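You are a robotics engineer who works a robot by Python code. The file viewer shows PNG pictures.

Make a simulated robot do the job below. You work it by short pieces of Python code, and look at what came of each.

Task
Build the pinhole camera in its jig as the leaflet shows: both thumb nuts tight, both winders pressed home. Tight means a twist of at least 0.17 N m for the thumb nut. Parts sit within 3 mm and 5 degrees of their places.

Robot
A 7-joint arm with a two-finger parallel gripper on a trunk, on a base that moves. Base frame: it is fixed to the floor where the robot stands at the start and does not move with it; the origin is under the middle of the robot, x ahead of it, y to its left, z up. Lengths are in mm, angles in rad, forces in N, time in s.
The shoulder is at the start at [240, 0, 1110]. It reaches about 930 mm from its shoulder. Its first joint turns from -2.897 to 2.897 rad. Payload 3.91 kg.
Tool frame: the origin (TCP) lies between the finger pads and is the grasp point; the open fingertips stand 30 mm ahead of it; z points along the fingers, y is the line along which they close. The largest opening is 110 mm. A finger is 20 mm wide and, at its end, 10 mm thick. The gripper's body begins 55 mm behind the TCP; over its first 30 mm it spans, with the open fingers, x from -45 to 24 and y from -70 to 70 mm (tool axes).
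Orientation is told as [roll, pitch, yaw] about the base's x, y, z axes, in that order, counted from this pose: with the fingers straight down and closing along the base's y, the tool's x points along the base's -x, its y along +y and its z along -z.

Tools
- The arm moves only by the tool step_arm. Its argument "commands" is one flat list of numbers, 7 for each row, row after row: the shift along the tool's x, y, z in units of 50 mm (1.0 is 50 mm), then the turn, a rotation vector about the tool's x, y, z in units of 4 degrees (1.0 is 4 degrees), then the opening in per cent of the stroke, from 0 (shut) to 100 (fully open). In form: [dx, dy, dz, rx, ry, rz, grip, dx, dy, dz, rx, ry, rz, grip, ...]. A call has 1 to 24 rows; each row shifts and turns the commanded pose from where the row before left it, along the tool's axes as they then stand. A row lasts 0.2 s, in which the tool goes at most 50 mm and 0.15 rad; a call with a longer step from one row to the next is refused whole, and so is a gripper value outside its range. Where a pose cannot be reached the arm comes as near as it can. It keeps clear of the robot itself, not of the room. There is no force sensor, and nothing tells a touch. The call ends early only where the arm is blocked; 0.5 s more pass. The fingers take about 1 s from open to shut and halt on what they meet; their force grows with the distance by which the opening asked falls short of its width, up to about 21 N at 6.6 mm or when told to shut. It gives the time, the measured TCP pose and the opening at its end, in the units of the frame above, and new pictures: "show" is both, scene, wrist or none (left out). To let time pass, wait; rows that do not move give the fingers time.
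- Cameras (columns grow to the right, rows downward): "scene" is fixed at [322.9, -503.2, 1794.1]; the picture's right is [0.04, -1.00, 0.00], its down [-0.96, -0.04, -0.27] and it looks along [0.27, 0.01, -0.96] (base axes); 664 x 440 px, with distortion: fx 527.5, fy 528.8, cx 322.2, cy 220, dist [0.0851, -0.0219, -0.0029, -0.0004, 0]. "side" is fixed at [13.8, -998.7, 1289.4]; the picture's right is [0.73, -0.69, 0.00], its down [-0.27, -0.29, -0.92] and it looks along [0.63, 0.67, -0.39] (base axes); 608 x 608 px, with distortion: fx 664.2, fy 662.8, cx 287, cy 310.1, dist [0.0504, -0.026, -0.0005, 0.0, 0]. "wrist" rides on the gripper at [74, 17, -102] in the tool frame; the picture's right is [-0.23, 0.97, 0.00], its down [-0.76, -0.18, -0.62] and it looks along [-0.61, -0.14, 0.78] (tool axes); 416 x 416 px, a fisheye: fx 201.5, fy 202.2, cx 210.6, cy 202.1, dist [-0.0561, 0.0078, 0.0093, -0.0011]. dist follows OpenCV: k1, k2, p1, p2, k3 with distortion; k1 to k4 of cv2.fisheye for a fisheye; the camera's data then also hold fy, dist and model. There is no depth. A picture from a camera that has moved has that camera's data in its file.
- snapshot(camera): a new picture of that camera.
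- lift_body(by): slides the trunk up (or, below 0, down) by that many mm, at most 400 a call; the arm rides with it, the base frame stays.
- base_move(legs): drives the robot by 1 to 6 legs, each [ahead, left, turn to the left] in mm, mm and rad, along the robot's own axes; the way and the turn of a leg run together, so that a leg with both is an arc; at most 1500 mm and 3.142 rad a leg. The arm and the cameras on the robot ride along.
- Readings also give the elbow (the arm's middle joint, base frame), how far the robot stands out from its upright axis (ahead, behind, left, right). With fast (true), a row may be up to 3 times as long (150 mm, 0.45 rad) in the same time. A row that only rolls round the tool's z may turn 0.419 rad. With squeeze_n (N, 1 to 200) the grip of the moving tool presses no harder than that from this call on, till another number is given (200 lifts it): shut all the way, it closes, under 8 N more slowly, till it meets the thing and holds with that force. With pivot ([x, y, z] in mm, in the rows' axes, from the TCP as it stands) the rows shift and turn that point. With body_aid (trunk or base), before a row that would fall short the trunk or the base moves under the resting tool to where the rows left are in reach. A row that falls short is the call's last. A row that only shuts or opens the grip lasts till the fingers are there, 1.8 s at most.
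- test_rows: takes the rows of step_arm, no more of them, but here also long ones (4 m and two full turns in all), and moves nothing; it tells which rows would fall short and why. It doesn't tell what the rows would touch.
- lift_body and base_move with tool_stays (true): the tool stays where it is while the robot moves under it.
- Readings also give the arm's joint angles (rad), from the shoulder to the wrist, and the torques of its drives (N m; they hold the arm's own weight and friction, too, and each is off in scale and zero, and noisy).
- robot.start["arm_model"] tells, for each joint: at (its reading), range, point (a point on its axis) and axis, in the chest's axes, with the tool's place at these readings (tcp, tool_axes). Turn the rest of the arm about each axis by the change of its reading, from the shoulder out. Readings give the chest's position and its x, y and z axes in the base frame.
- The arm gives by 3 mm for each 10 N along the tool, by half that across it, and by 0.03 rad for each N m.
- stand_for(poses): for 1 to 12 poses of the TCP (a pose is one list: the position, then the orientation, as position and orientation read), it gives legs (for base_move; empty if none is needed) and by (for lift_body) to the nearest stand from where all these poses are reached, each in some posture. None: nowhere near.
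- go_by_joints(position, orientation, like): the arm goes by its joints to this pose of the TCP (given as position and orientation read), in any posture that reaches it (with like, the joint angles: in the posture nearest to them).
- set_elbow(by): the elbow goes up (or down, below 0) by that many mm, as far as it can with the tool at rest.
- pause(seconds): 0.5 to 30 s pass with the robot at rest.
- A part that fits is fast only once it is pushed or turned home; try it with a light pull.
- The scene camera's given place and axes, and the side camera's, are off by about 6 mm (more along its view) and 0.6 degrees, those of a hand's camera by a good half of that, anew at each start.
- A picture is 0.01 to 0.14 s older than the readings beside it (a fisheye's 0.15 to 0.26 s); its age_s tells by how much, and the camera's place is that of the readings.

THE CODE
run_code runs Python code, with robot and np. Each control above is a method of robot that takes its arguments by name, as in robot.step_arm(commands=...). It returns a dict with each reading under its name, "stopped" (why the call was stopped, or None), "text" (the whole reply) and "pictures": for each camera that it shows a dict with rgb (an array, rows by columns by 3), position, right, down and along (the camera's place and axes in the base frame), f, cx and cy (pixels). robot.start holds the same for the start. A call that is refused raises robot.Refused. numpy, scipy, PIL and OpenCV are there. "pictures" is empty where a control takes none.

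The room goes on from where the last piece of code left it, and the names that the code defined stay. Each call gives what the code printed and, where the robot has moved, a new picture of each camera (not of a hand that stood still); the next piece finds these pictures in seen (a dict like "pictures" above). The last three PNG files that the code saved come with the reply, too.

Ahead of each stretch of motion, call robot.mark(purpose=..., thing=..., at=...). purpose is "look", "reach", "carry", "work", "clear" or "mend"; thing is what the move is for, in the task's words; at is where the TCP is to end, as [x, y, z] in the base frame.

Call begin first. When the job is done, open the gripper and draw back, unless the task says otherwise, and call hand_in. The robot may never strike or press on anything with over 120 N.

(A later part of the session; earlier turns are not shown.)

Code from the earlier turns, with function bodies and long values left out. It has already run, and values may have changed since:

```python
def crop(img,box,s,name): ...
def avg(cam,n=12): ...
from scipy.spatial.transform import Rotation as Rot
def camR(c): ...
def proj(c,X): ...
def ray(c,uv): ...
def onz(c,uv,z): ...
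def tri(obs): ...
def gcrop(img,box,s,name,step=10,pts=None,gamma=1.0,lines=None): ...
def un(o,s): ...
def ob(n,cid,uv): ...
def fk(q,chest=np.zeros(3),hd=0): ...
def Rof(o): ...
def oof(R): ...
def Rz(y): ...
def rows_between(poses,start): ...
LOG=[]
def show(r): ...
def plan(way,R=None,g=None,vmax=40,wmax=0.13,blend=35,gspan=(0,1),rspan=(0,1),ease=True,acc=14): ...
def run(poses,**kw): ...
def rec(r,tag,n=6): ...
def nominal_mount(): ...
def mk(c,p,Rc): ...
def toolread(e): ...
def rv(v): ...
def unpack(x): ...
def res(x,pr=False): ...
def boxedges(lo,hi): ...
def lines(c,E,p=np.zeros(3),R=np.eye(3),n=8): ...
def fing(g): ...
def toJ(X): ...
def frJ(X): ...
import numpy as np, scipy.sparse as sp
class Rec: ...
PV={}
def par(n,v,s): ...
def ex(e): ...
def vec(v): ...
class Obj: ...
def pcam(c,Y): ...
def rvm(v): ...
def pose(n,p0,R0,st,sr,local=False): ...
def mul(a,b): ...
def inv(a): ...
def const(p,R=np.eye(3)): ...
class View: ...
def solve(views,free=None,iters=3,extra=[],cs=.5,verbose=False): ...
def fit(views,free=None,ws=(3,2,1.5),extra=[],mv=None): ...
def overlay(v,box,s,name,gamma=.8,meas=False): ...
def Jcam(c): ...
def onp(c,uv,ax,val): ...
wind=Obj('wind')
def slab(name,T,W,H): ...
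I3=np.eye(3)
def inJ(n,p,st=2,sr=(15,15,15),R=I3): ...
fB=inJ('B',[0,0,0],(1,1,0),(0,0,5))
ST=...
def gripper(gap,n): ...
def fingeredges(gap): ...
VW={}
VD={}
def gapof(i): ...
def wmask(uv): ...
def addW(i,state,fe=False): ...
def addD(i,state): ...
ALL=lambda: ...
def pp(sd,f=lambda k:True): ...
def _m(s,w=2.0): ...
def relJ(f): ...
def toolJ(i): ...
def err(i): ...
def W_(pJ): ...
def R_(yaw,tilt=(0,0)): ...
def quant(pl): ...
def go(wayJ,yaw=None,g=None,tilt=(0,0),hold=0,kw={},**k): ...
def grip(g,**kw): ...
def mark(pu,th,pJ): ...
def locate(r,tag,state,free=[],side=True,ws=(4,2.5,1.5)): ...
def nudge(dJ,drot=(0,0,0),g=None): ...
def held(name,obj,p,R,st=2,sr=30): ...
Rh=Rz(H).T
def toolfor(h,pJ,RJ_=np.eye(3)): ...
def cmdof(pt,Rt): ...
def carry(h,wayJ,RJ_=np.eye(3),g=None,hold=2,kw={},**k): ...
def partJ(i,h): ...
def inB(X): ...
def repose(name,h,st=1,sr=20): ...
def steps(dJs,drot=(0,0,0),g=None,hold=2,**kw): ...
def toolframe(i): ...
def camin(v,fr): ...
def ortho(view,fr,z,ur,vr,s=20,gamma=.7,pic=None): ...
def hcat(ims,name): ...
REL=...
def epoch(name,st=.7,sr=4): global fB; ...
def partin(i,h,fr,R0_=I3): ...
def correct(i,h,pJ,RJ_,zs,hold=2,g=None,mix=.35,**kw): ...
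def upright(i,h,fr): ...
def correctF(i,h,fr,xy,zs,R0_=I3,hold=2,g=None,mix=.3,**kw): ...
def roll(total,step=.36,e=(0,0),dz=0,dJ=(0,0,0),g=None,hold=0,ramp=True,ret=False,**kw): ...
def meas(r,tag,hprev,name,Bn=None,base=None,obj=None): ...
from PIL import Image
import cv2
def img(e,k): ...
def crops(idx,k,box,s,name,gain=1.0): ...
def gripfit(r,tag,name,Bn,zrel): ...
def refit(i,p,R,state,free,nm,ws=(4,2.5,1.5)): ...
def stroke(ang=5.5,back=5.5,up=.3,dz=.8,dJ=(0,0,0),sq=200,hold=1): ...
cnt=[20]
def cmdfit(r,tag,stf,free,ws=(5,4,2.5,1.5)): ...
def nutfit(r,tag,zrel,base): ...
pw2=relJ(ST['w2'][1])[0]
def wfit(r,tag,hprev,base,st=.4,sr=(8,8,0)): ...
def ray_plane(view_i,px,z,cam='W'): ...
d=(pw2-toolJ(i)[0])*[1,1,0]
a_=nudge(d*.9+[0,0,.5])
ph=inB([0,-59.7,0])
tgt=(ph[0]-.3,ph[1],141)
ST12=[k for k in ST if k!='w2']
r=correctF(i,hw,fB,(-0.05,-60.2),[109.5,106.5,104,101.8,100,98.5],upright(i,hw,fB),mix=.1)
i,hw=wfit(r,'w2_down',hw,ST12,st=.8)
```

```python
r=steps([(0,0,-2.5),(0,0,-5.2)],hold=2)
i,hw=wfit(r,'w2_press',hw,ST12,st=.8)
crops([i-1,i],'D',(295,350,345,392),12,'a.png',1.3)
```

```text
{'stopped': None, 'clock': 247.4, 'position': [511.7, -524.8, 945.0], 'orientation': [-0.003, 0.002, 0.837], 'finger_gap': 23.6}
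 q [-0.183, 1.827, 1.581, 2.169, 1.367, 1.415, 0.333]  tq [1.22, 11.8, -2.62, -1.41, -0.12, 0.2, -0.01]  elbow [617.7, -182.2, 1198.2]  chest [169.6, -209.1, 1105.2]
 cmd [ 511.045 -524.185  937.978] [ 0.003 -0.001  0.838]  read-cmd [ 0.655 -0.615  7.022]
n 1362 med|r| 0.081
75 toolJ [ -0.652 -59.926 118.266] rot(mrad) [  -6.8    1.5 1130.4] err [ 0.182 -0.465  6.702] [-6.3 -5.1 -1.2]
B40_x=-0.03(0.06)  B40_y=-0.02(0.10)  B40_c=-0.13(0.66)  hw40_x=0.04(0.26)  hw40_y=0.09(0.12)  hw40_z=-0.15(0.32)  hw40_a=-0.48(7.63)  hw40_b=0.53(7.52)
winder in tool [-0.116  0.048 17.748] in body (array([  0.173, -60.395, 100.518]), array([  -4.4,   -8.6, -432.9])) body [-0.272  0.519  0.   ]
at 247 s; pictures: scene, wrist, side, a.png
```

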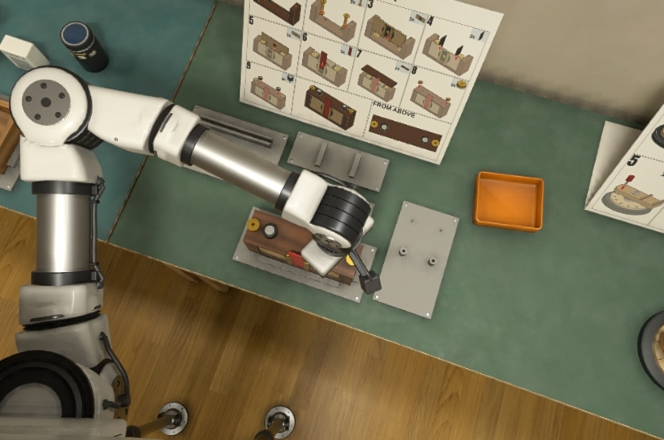

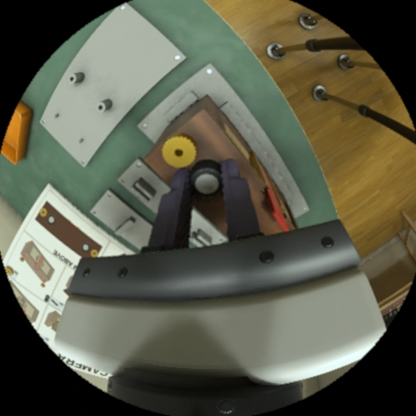

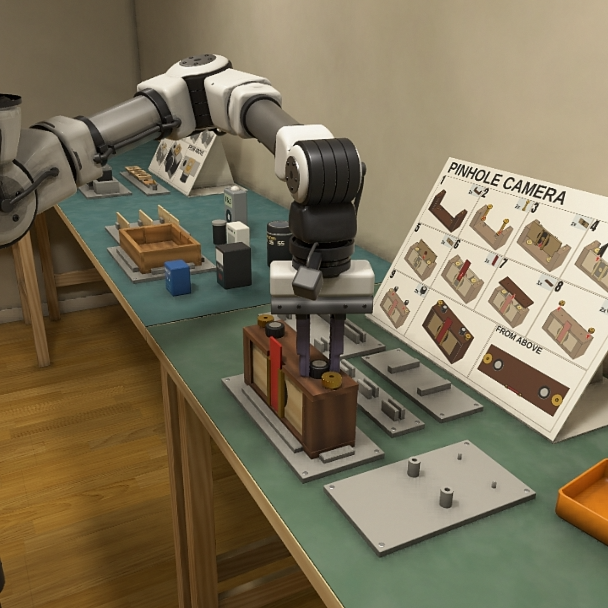

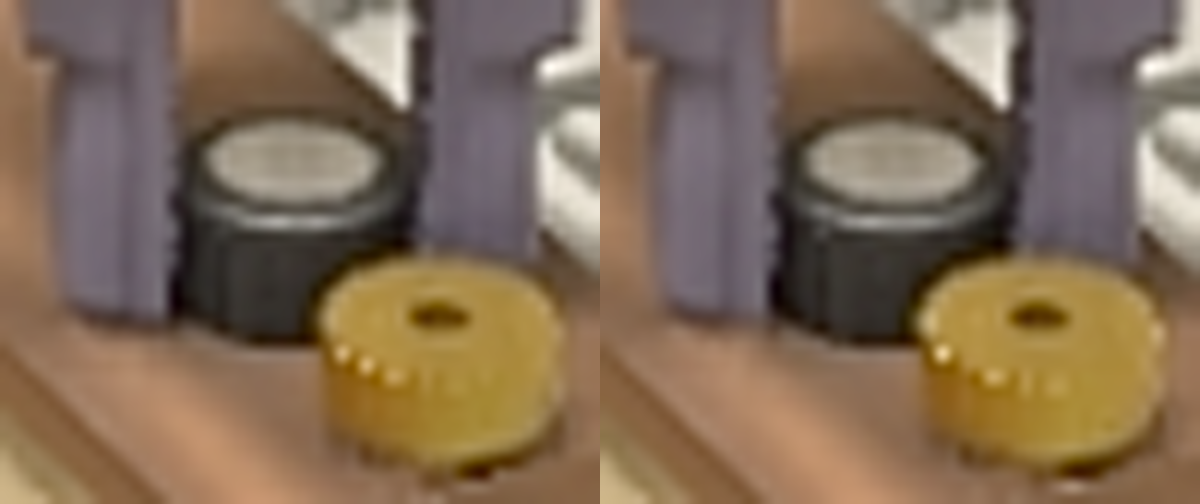

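```python
crops([i-1,i],'W',(156,128,202,172),13,'a.png',1.0)
d_=np.abs(np.asarray(img(LOG[i],'W'),float)-np.asarray(img(LOG[i-1],'W'),float)).sum(2)[90:260,130:310]
Image.fromarray(cv2.resize(np.clip(d_*6,0,255).astype(np.uint8),None,fx=5,fy=5,interpolation=cv2.INTER_NEAREST)).save('b.png')
crops([58,62,64,66,69,71,73,74,75],'D',(320,368,344,392),6,'c.png',1.2)
```

```text
at 247 s; pictures: a.png, b.png, c.png
```

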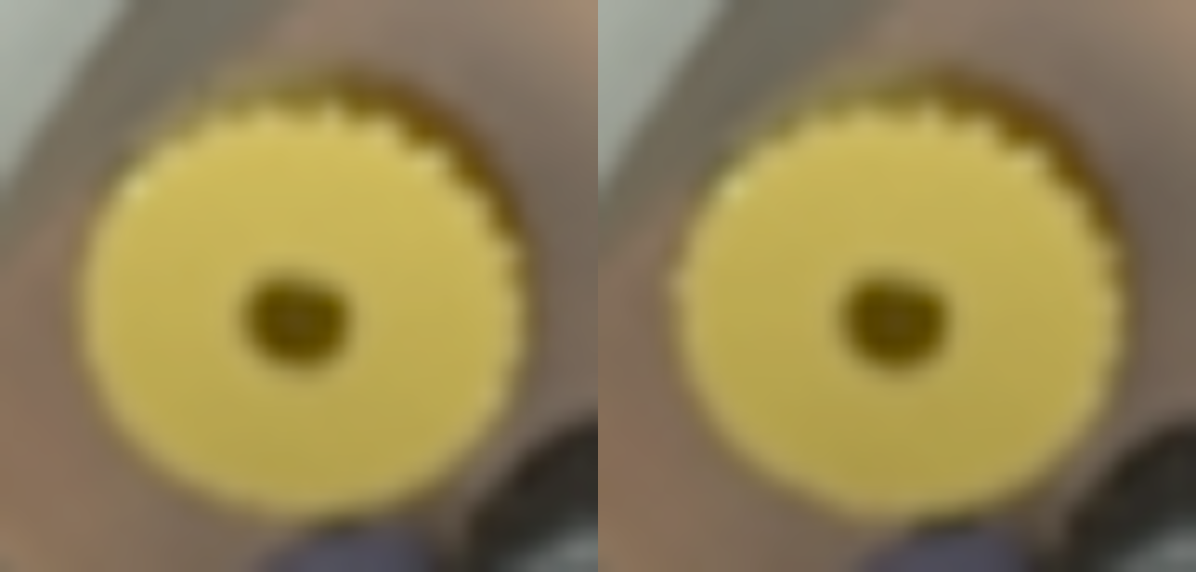

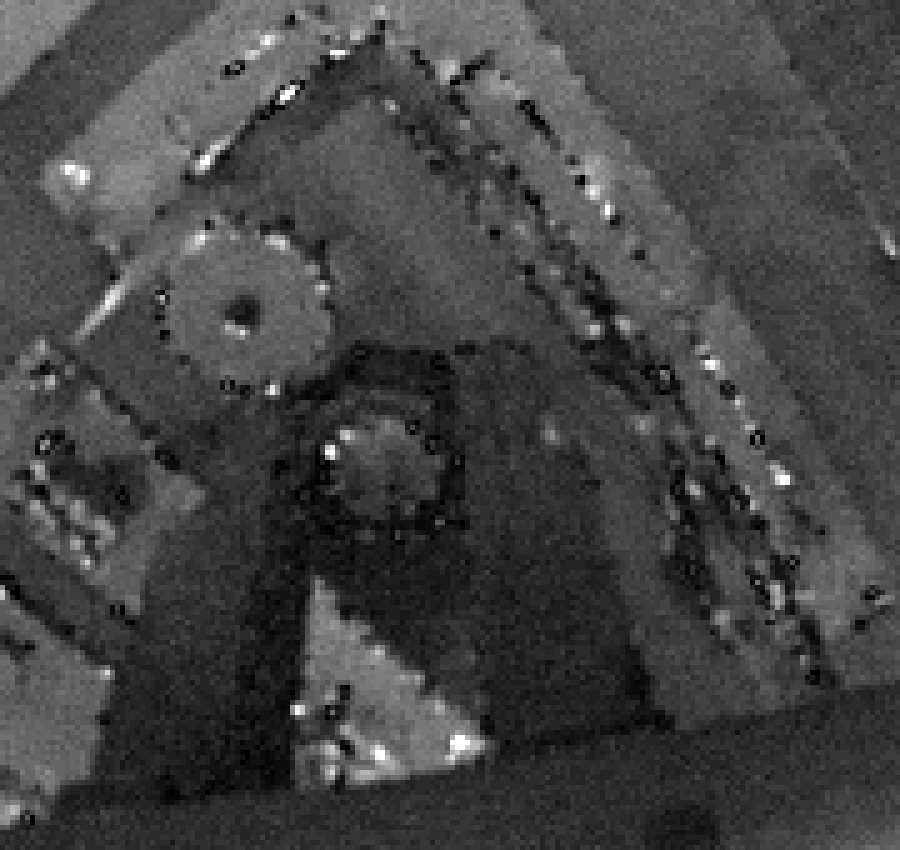

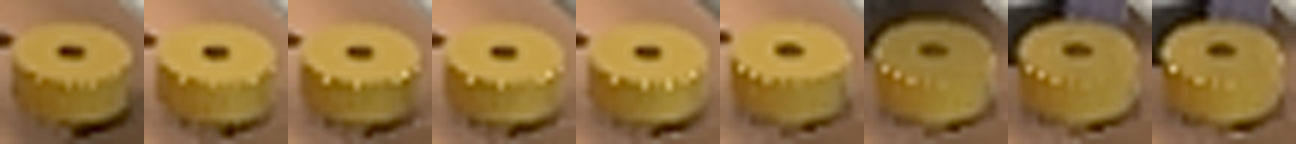

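```python
r=steps([(0,0,3.5),(0,0,6.5),(0,0,8.3)],hold=2)
i,hw=wfit(r,'w2_pull',hw,ST12,st=.5)
crops([i-1,i],'D',(295,350,360,400),9,'a.png',1.3)
d_=np.abs(np.asarray(img(LOG[i],'D'),float)-np.asarray(img(LOG[i-1],'D'),float)).sum(2)[290:470,215:385]
Image.fromarray(cv2.resize(np.clip(d_*4,0,255).astype(np.uint8),None,fx=5,fy=5,interpolation=cv2.INTER_NEAREST)).save('c.png')
```

```text
{'stopped': None, 'clock': 248.5, 'position': [510.9, -523.7, 946.1], 'orientation': [-0.006, 0.005, 0.834], 'finger_gap': 23.6}
 q [-0.188, 1.829, 1.578, 2.175, 1.363, 1.414, 0.335]  tq [0.54, 14.82, -8.26, -1.74, -0.39, 1.0, -0.03]  elbow [618.9, -178.0, 1200.1]  chest [170.3, -210.3, 1106.5]
 cmd [ 511.051 -524.201  946.278] [ 0.003 -0.001  0.838]  read-cmd [-0.151  0.501 -0.178]
n 1350 med|r| 0.091
76 toolJ [ -0.537 -59.412 118.942] rot(mrad) [  -5.6    4.2 1129.9] err [ 0.435  0.009 -0.921] [-7.6 -2.5 -1.6]
B41_x=0.24(0.06)  B41_y=0.67(0.11)  B41_c=1.21(0.68)  hw41_x=0.02(0.22)  hw41_y=-0.05(0.11)  hw41_z=0.00(0.27)  hw41_a=1.39(7.66)  hw41_b=0.86(7.52)
winder in tool [-0.099  0.003 17.752] in body (array([ -0.029, -60.619, 101.19 ]), array([  -8. ,   -8. , -434.6])) body [-0.031  1.186  0.   ]
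at 249 s; pictures: scene, wrist, side, a.png, c.png
```

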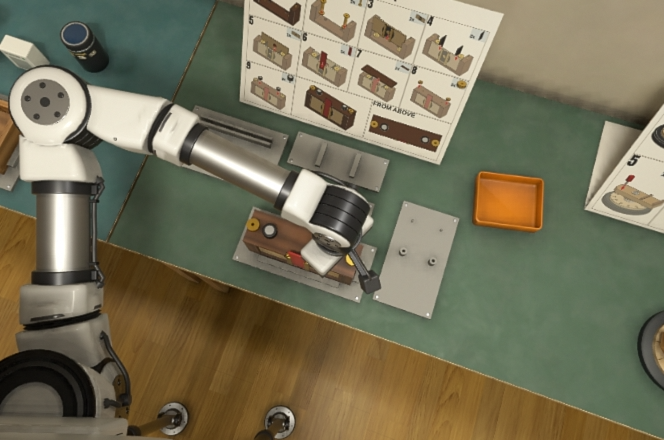

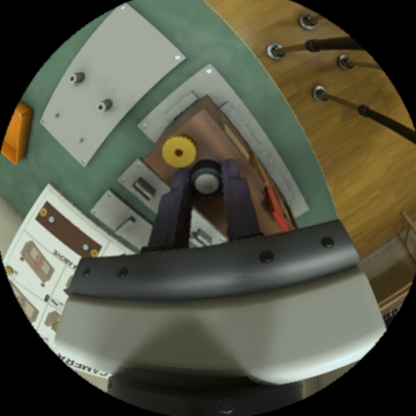

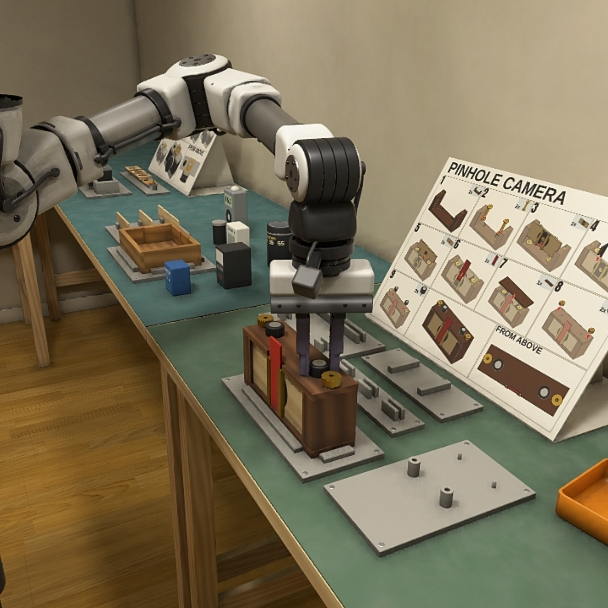

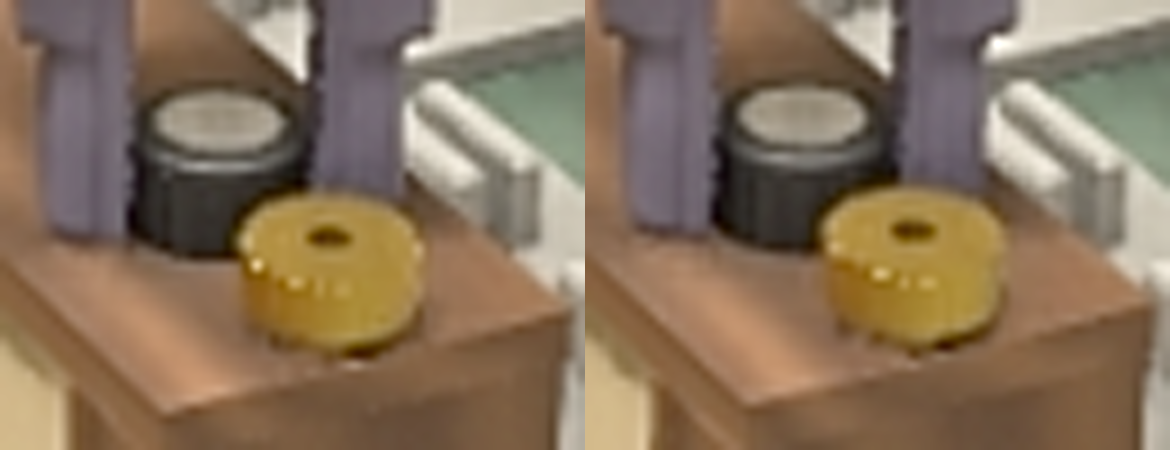

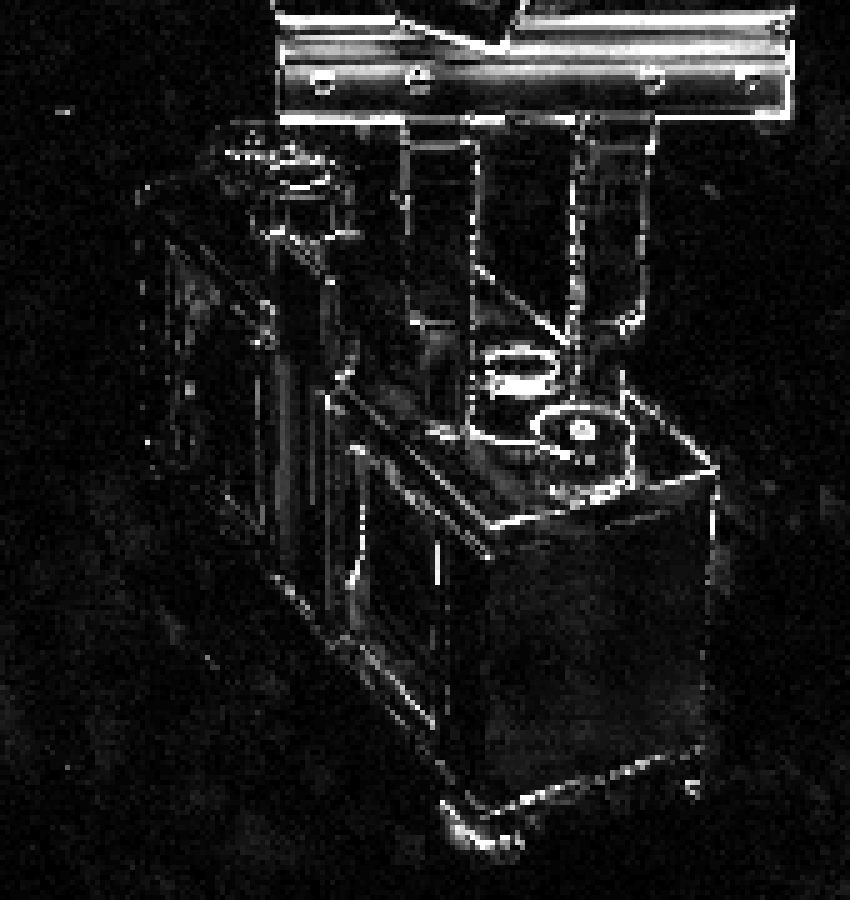

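```python
REL['w2']=(wind,pose('w2fin',[0.1,-60.3,100.4],I3,.5,(5,5,0)))
ST['w2']=(wind,mul(fB,REL['w2'][1]))
end=(-10,-70,255)
mark('clear','winder',end)
a_=nudge((0,-.3,-1.9))
r=run([a_,a_,(a_[0],a_[1],36)])
r=go([(-.7,-59.8,165),end],g=70,gspan=(.35,1),hold=2,blend=25)
epoch('B42',.8,3); cnt[0]=42
i=cmdfit(r,'final',ST,['B42','w1fin','w2fin','n1fin','n2fin'])
print('body',relJ(fB)[0],Rot.from_matrix(relJ(fB)[1]).as_rotvec())
for k in REL: print(k,REL[k][1](PV)[0].round(2))
overlay(VD[i],(225,290,375,470),5,'a.png')
gcrop(img(LOG[i],'D'),(225,290,375,470),5,'b.png')
gcrop(img(LOG[i],'S'),(225,195,385,305),6,'c.png')
```

```text
{'stopped': None, 'clock': 249.6, 'position': [512.1, -523.0, 943.9], 'orientation': [0.004, -0.002, 0.836], 'finger_gap': 39.4}
 q [-0.183, 1.829, 1.583, 2.171, 1.361, 1.419, 0.333]  tq [1.5, 14.91, -9.04, -1.96, -0.05, 0.24, 0.01]  elbow [621.3, -183.2, 1197.6]  chest [170.3, -209.9, 1106.6]
 cmd [ 510.963 -524.485  944.377] [ 0.003 -0.001  0.838]  read-cmd [ 1.137  1.485 -0.477]
{'stopped': None, 'clock': 251.4, 'position': [500.7, -532.0, 1081.9], 'orientation': [0.004, 0.003, 0.837], 'finger_gap': 76.7}
 q [-0.166, 1.915, 1.274, 2.047, 1.124, 1.658, 0.349]  tq [0.97, 13.96, -8.41, -3.19, 0.07, 0.07, 0.0]  elbow [606.8, -191.6, 1238.7]  chest [169.8, -210.0, 1107.6]
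 cmd [ 499.457 -531.36  1081.208] [ 0.003 -0.001  0.838]  read-cmd [ 1.243 -0.64   0.692]
n 1432 med|r| 0.068
77 toolJ [ -8.711 -69.369 255.952] rot(mrad) [   2.     5.3 1130.6] err [ 1.417 -0.271  1.152] [-3.3  3.9 -0.9]
n1fin_x=0.10(0.20)  n1fin_y=-0.08(0.26)  n1fin_z=-0.19(0.21)  n1fin_a=0.26(4.86)  n1fin_b=-0.69(4.92)  n2fin_x=0.01(0.24)  n2fin_y=-0.20(0.36)  n2fin_z=-0.36(0.24)  n2fin_a=0.43(4.90)  n2fin_b=-0.34(4.90)  w1fin_x=-0.14(0.21)  w1fin_y=-0.19(0.35)  w1fin_z=0.01(0.28)  w1fin_a=-0.23(4.94)  w1fin_b=0.55(4.91)  w2fin_x=0.10(0.19)  w2fin_y=-0.09(0.27)  w2fin_z=0.03(0.25)  w2fin_a=-0.42(4.91)  w2fin_b=0.35(4.89)  B42_x=-0.18(0.07)  B42_y=-0.48(0.14)  B42_c=-0.41(0.80)
body [-0.215  0.703  0.   ] [ 0.     0.    -0.007]
sp1 [ 0.21 60.44  9.89]
sp2 [ -0.27 -60.2   10.16]
front [-21.27   0.3   10.45]
b1 [-1.38 43.4   9.71]
b2 [ -0.78 -42.7    9.54]
back [22.02 -0.36 10.55]
shut [-26.5    0.49  10.89]
lid [ 0.02 -0.43 85.88]
n1 [  0.2  -89.58  98.01]
n2 [ 0.01 90.1  97.89]
w1 [ -0.24  59.71 100.21]
w2 [  0.2  -60.39 100.43]
at 251 s; pictures: scene, wrist, side, a.png, b.png, c.png
```

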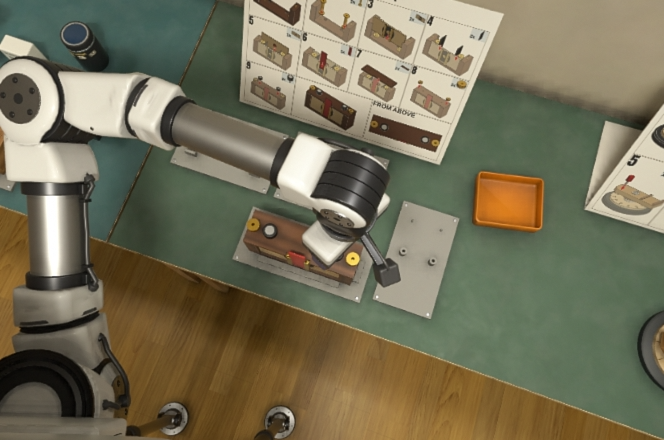

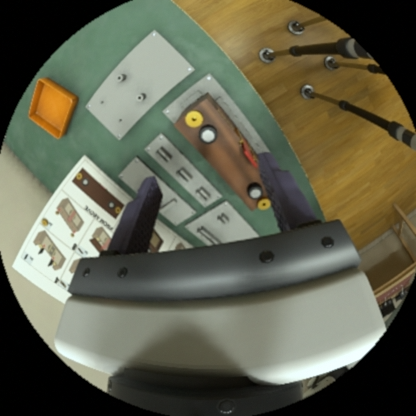

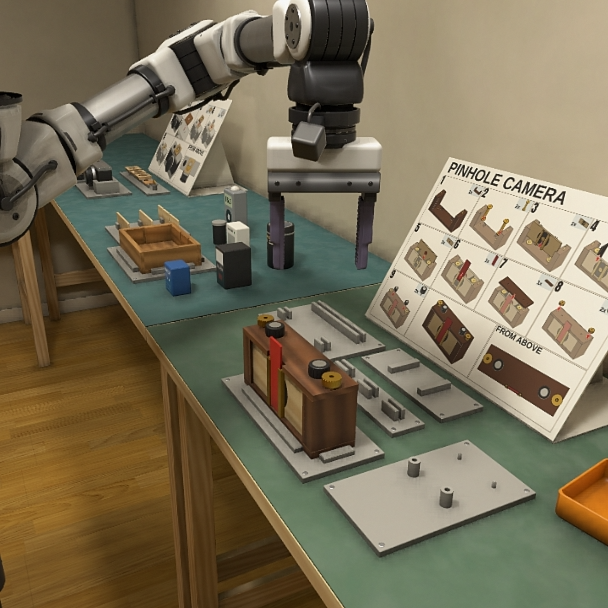

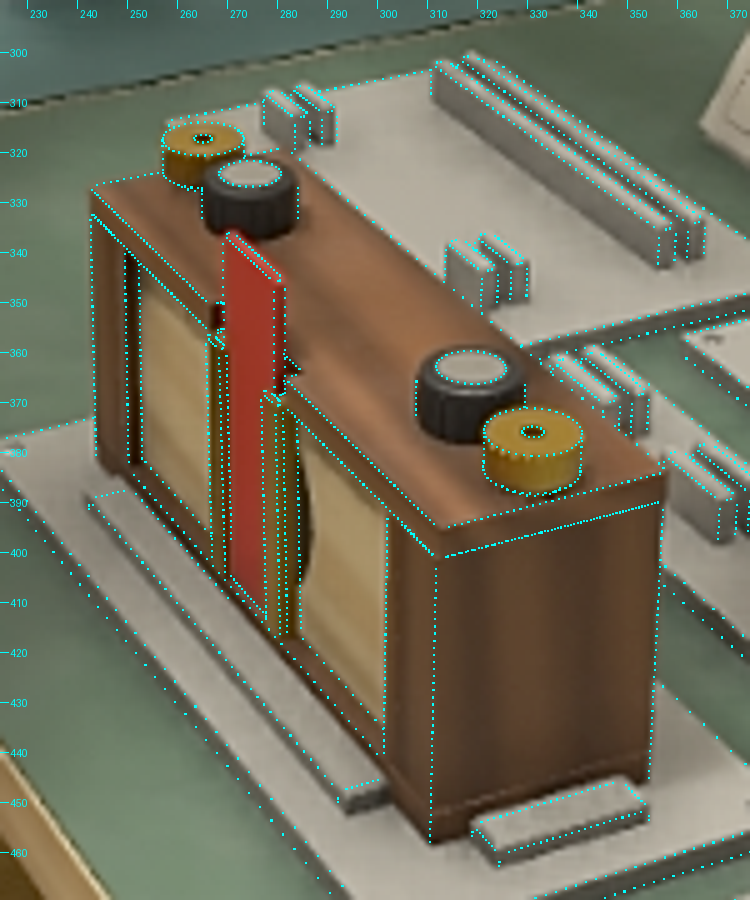

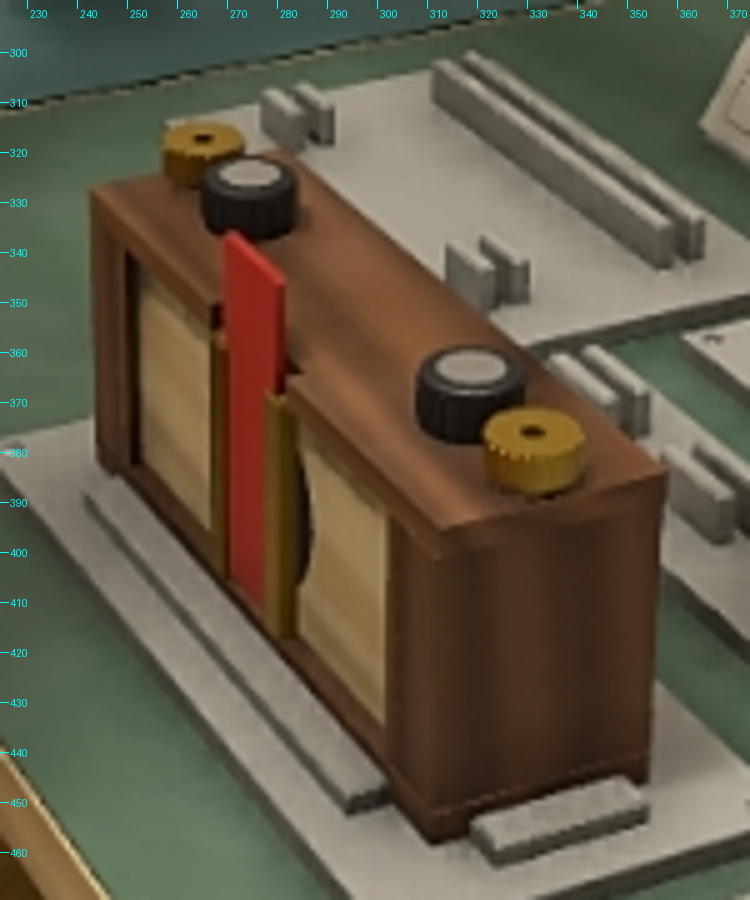

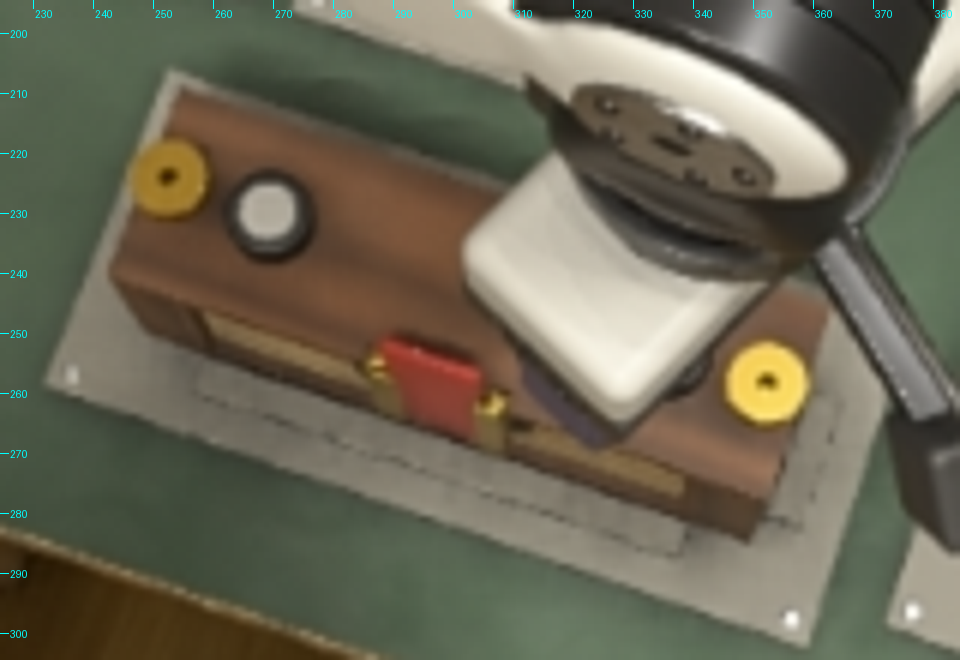

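```python
for cam,k,nm in (('scene','S','a.png'),('side','D','b.png')):
    a0=np.asarray(robot.start['pictures'][cam]['rgb']); a1=np.asarray(img(LOG[-1],k)).astype(np.uint8)
    Image.fromarray(np.hstack([a0.astype(np.uint8),a1])).save(nm)
```

```text
at 251 s; pictures: a.png, b.png
```

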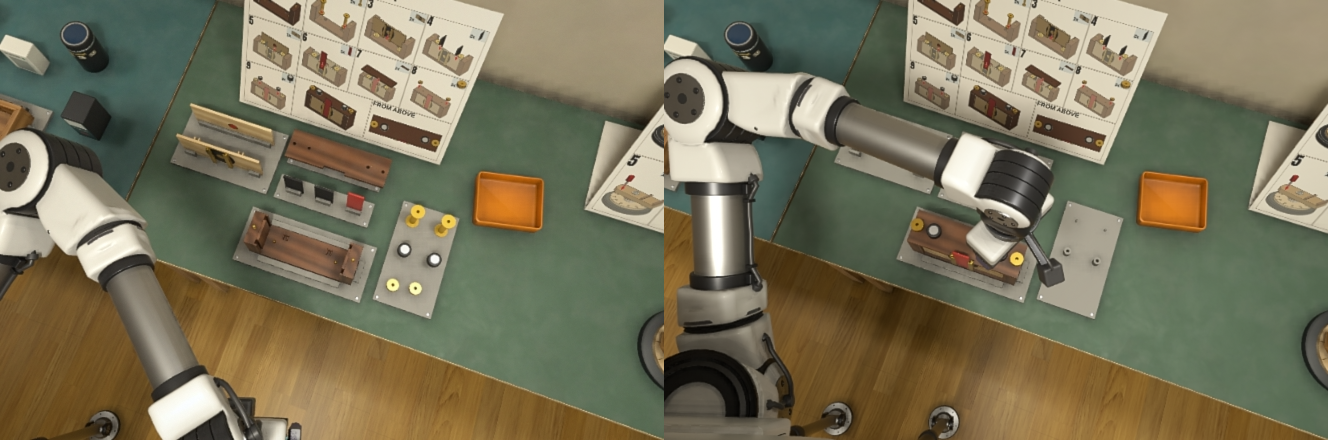

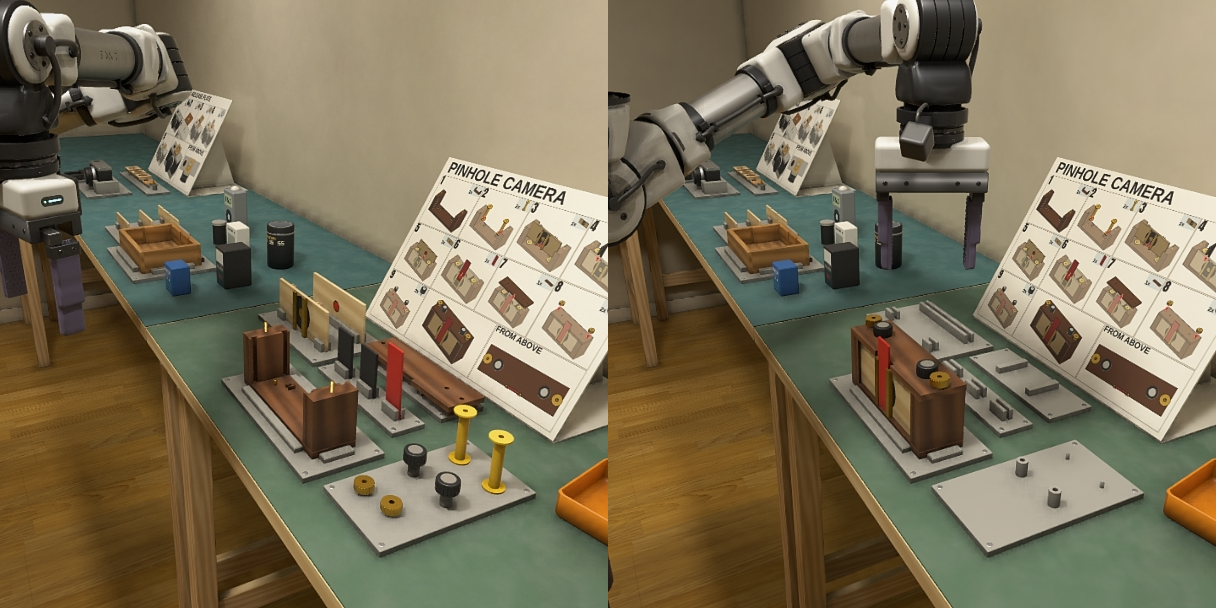

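Request:
hand_in()

```text
Handed in.
```

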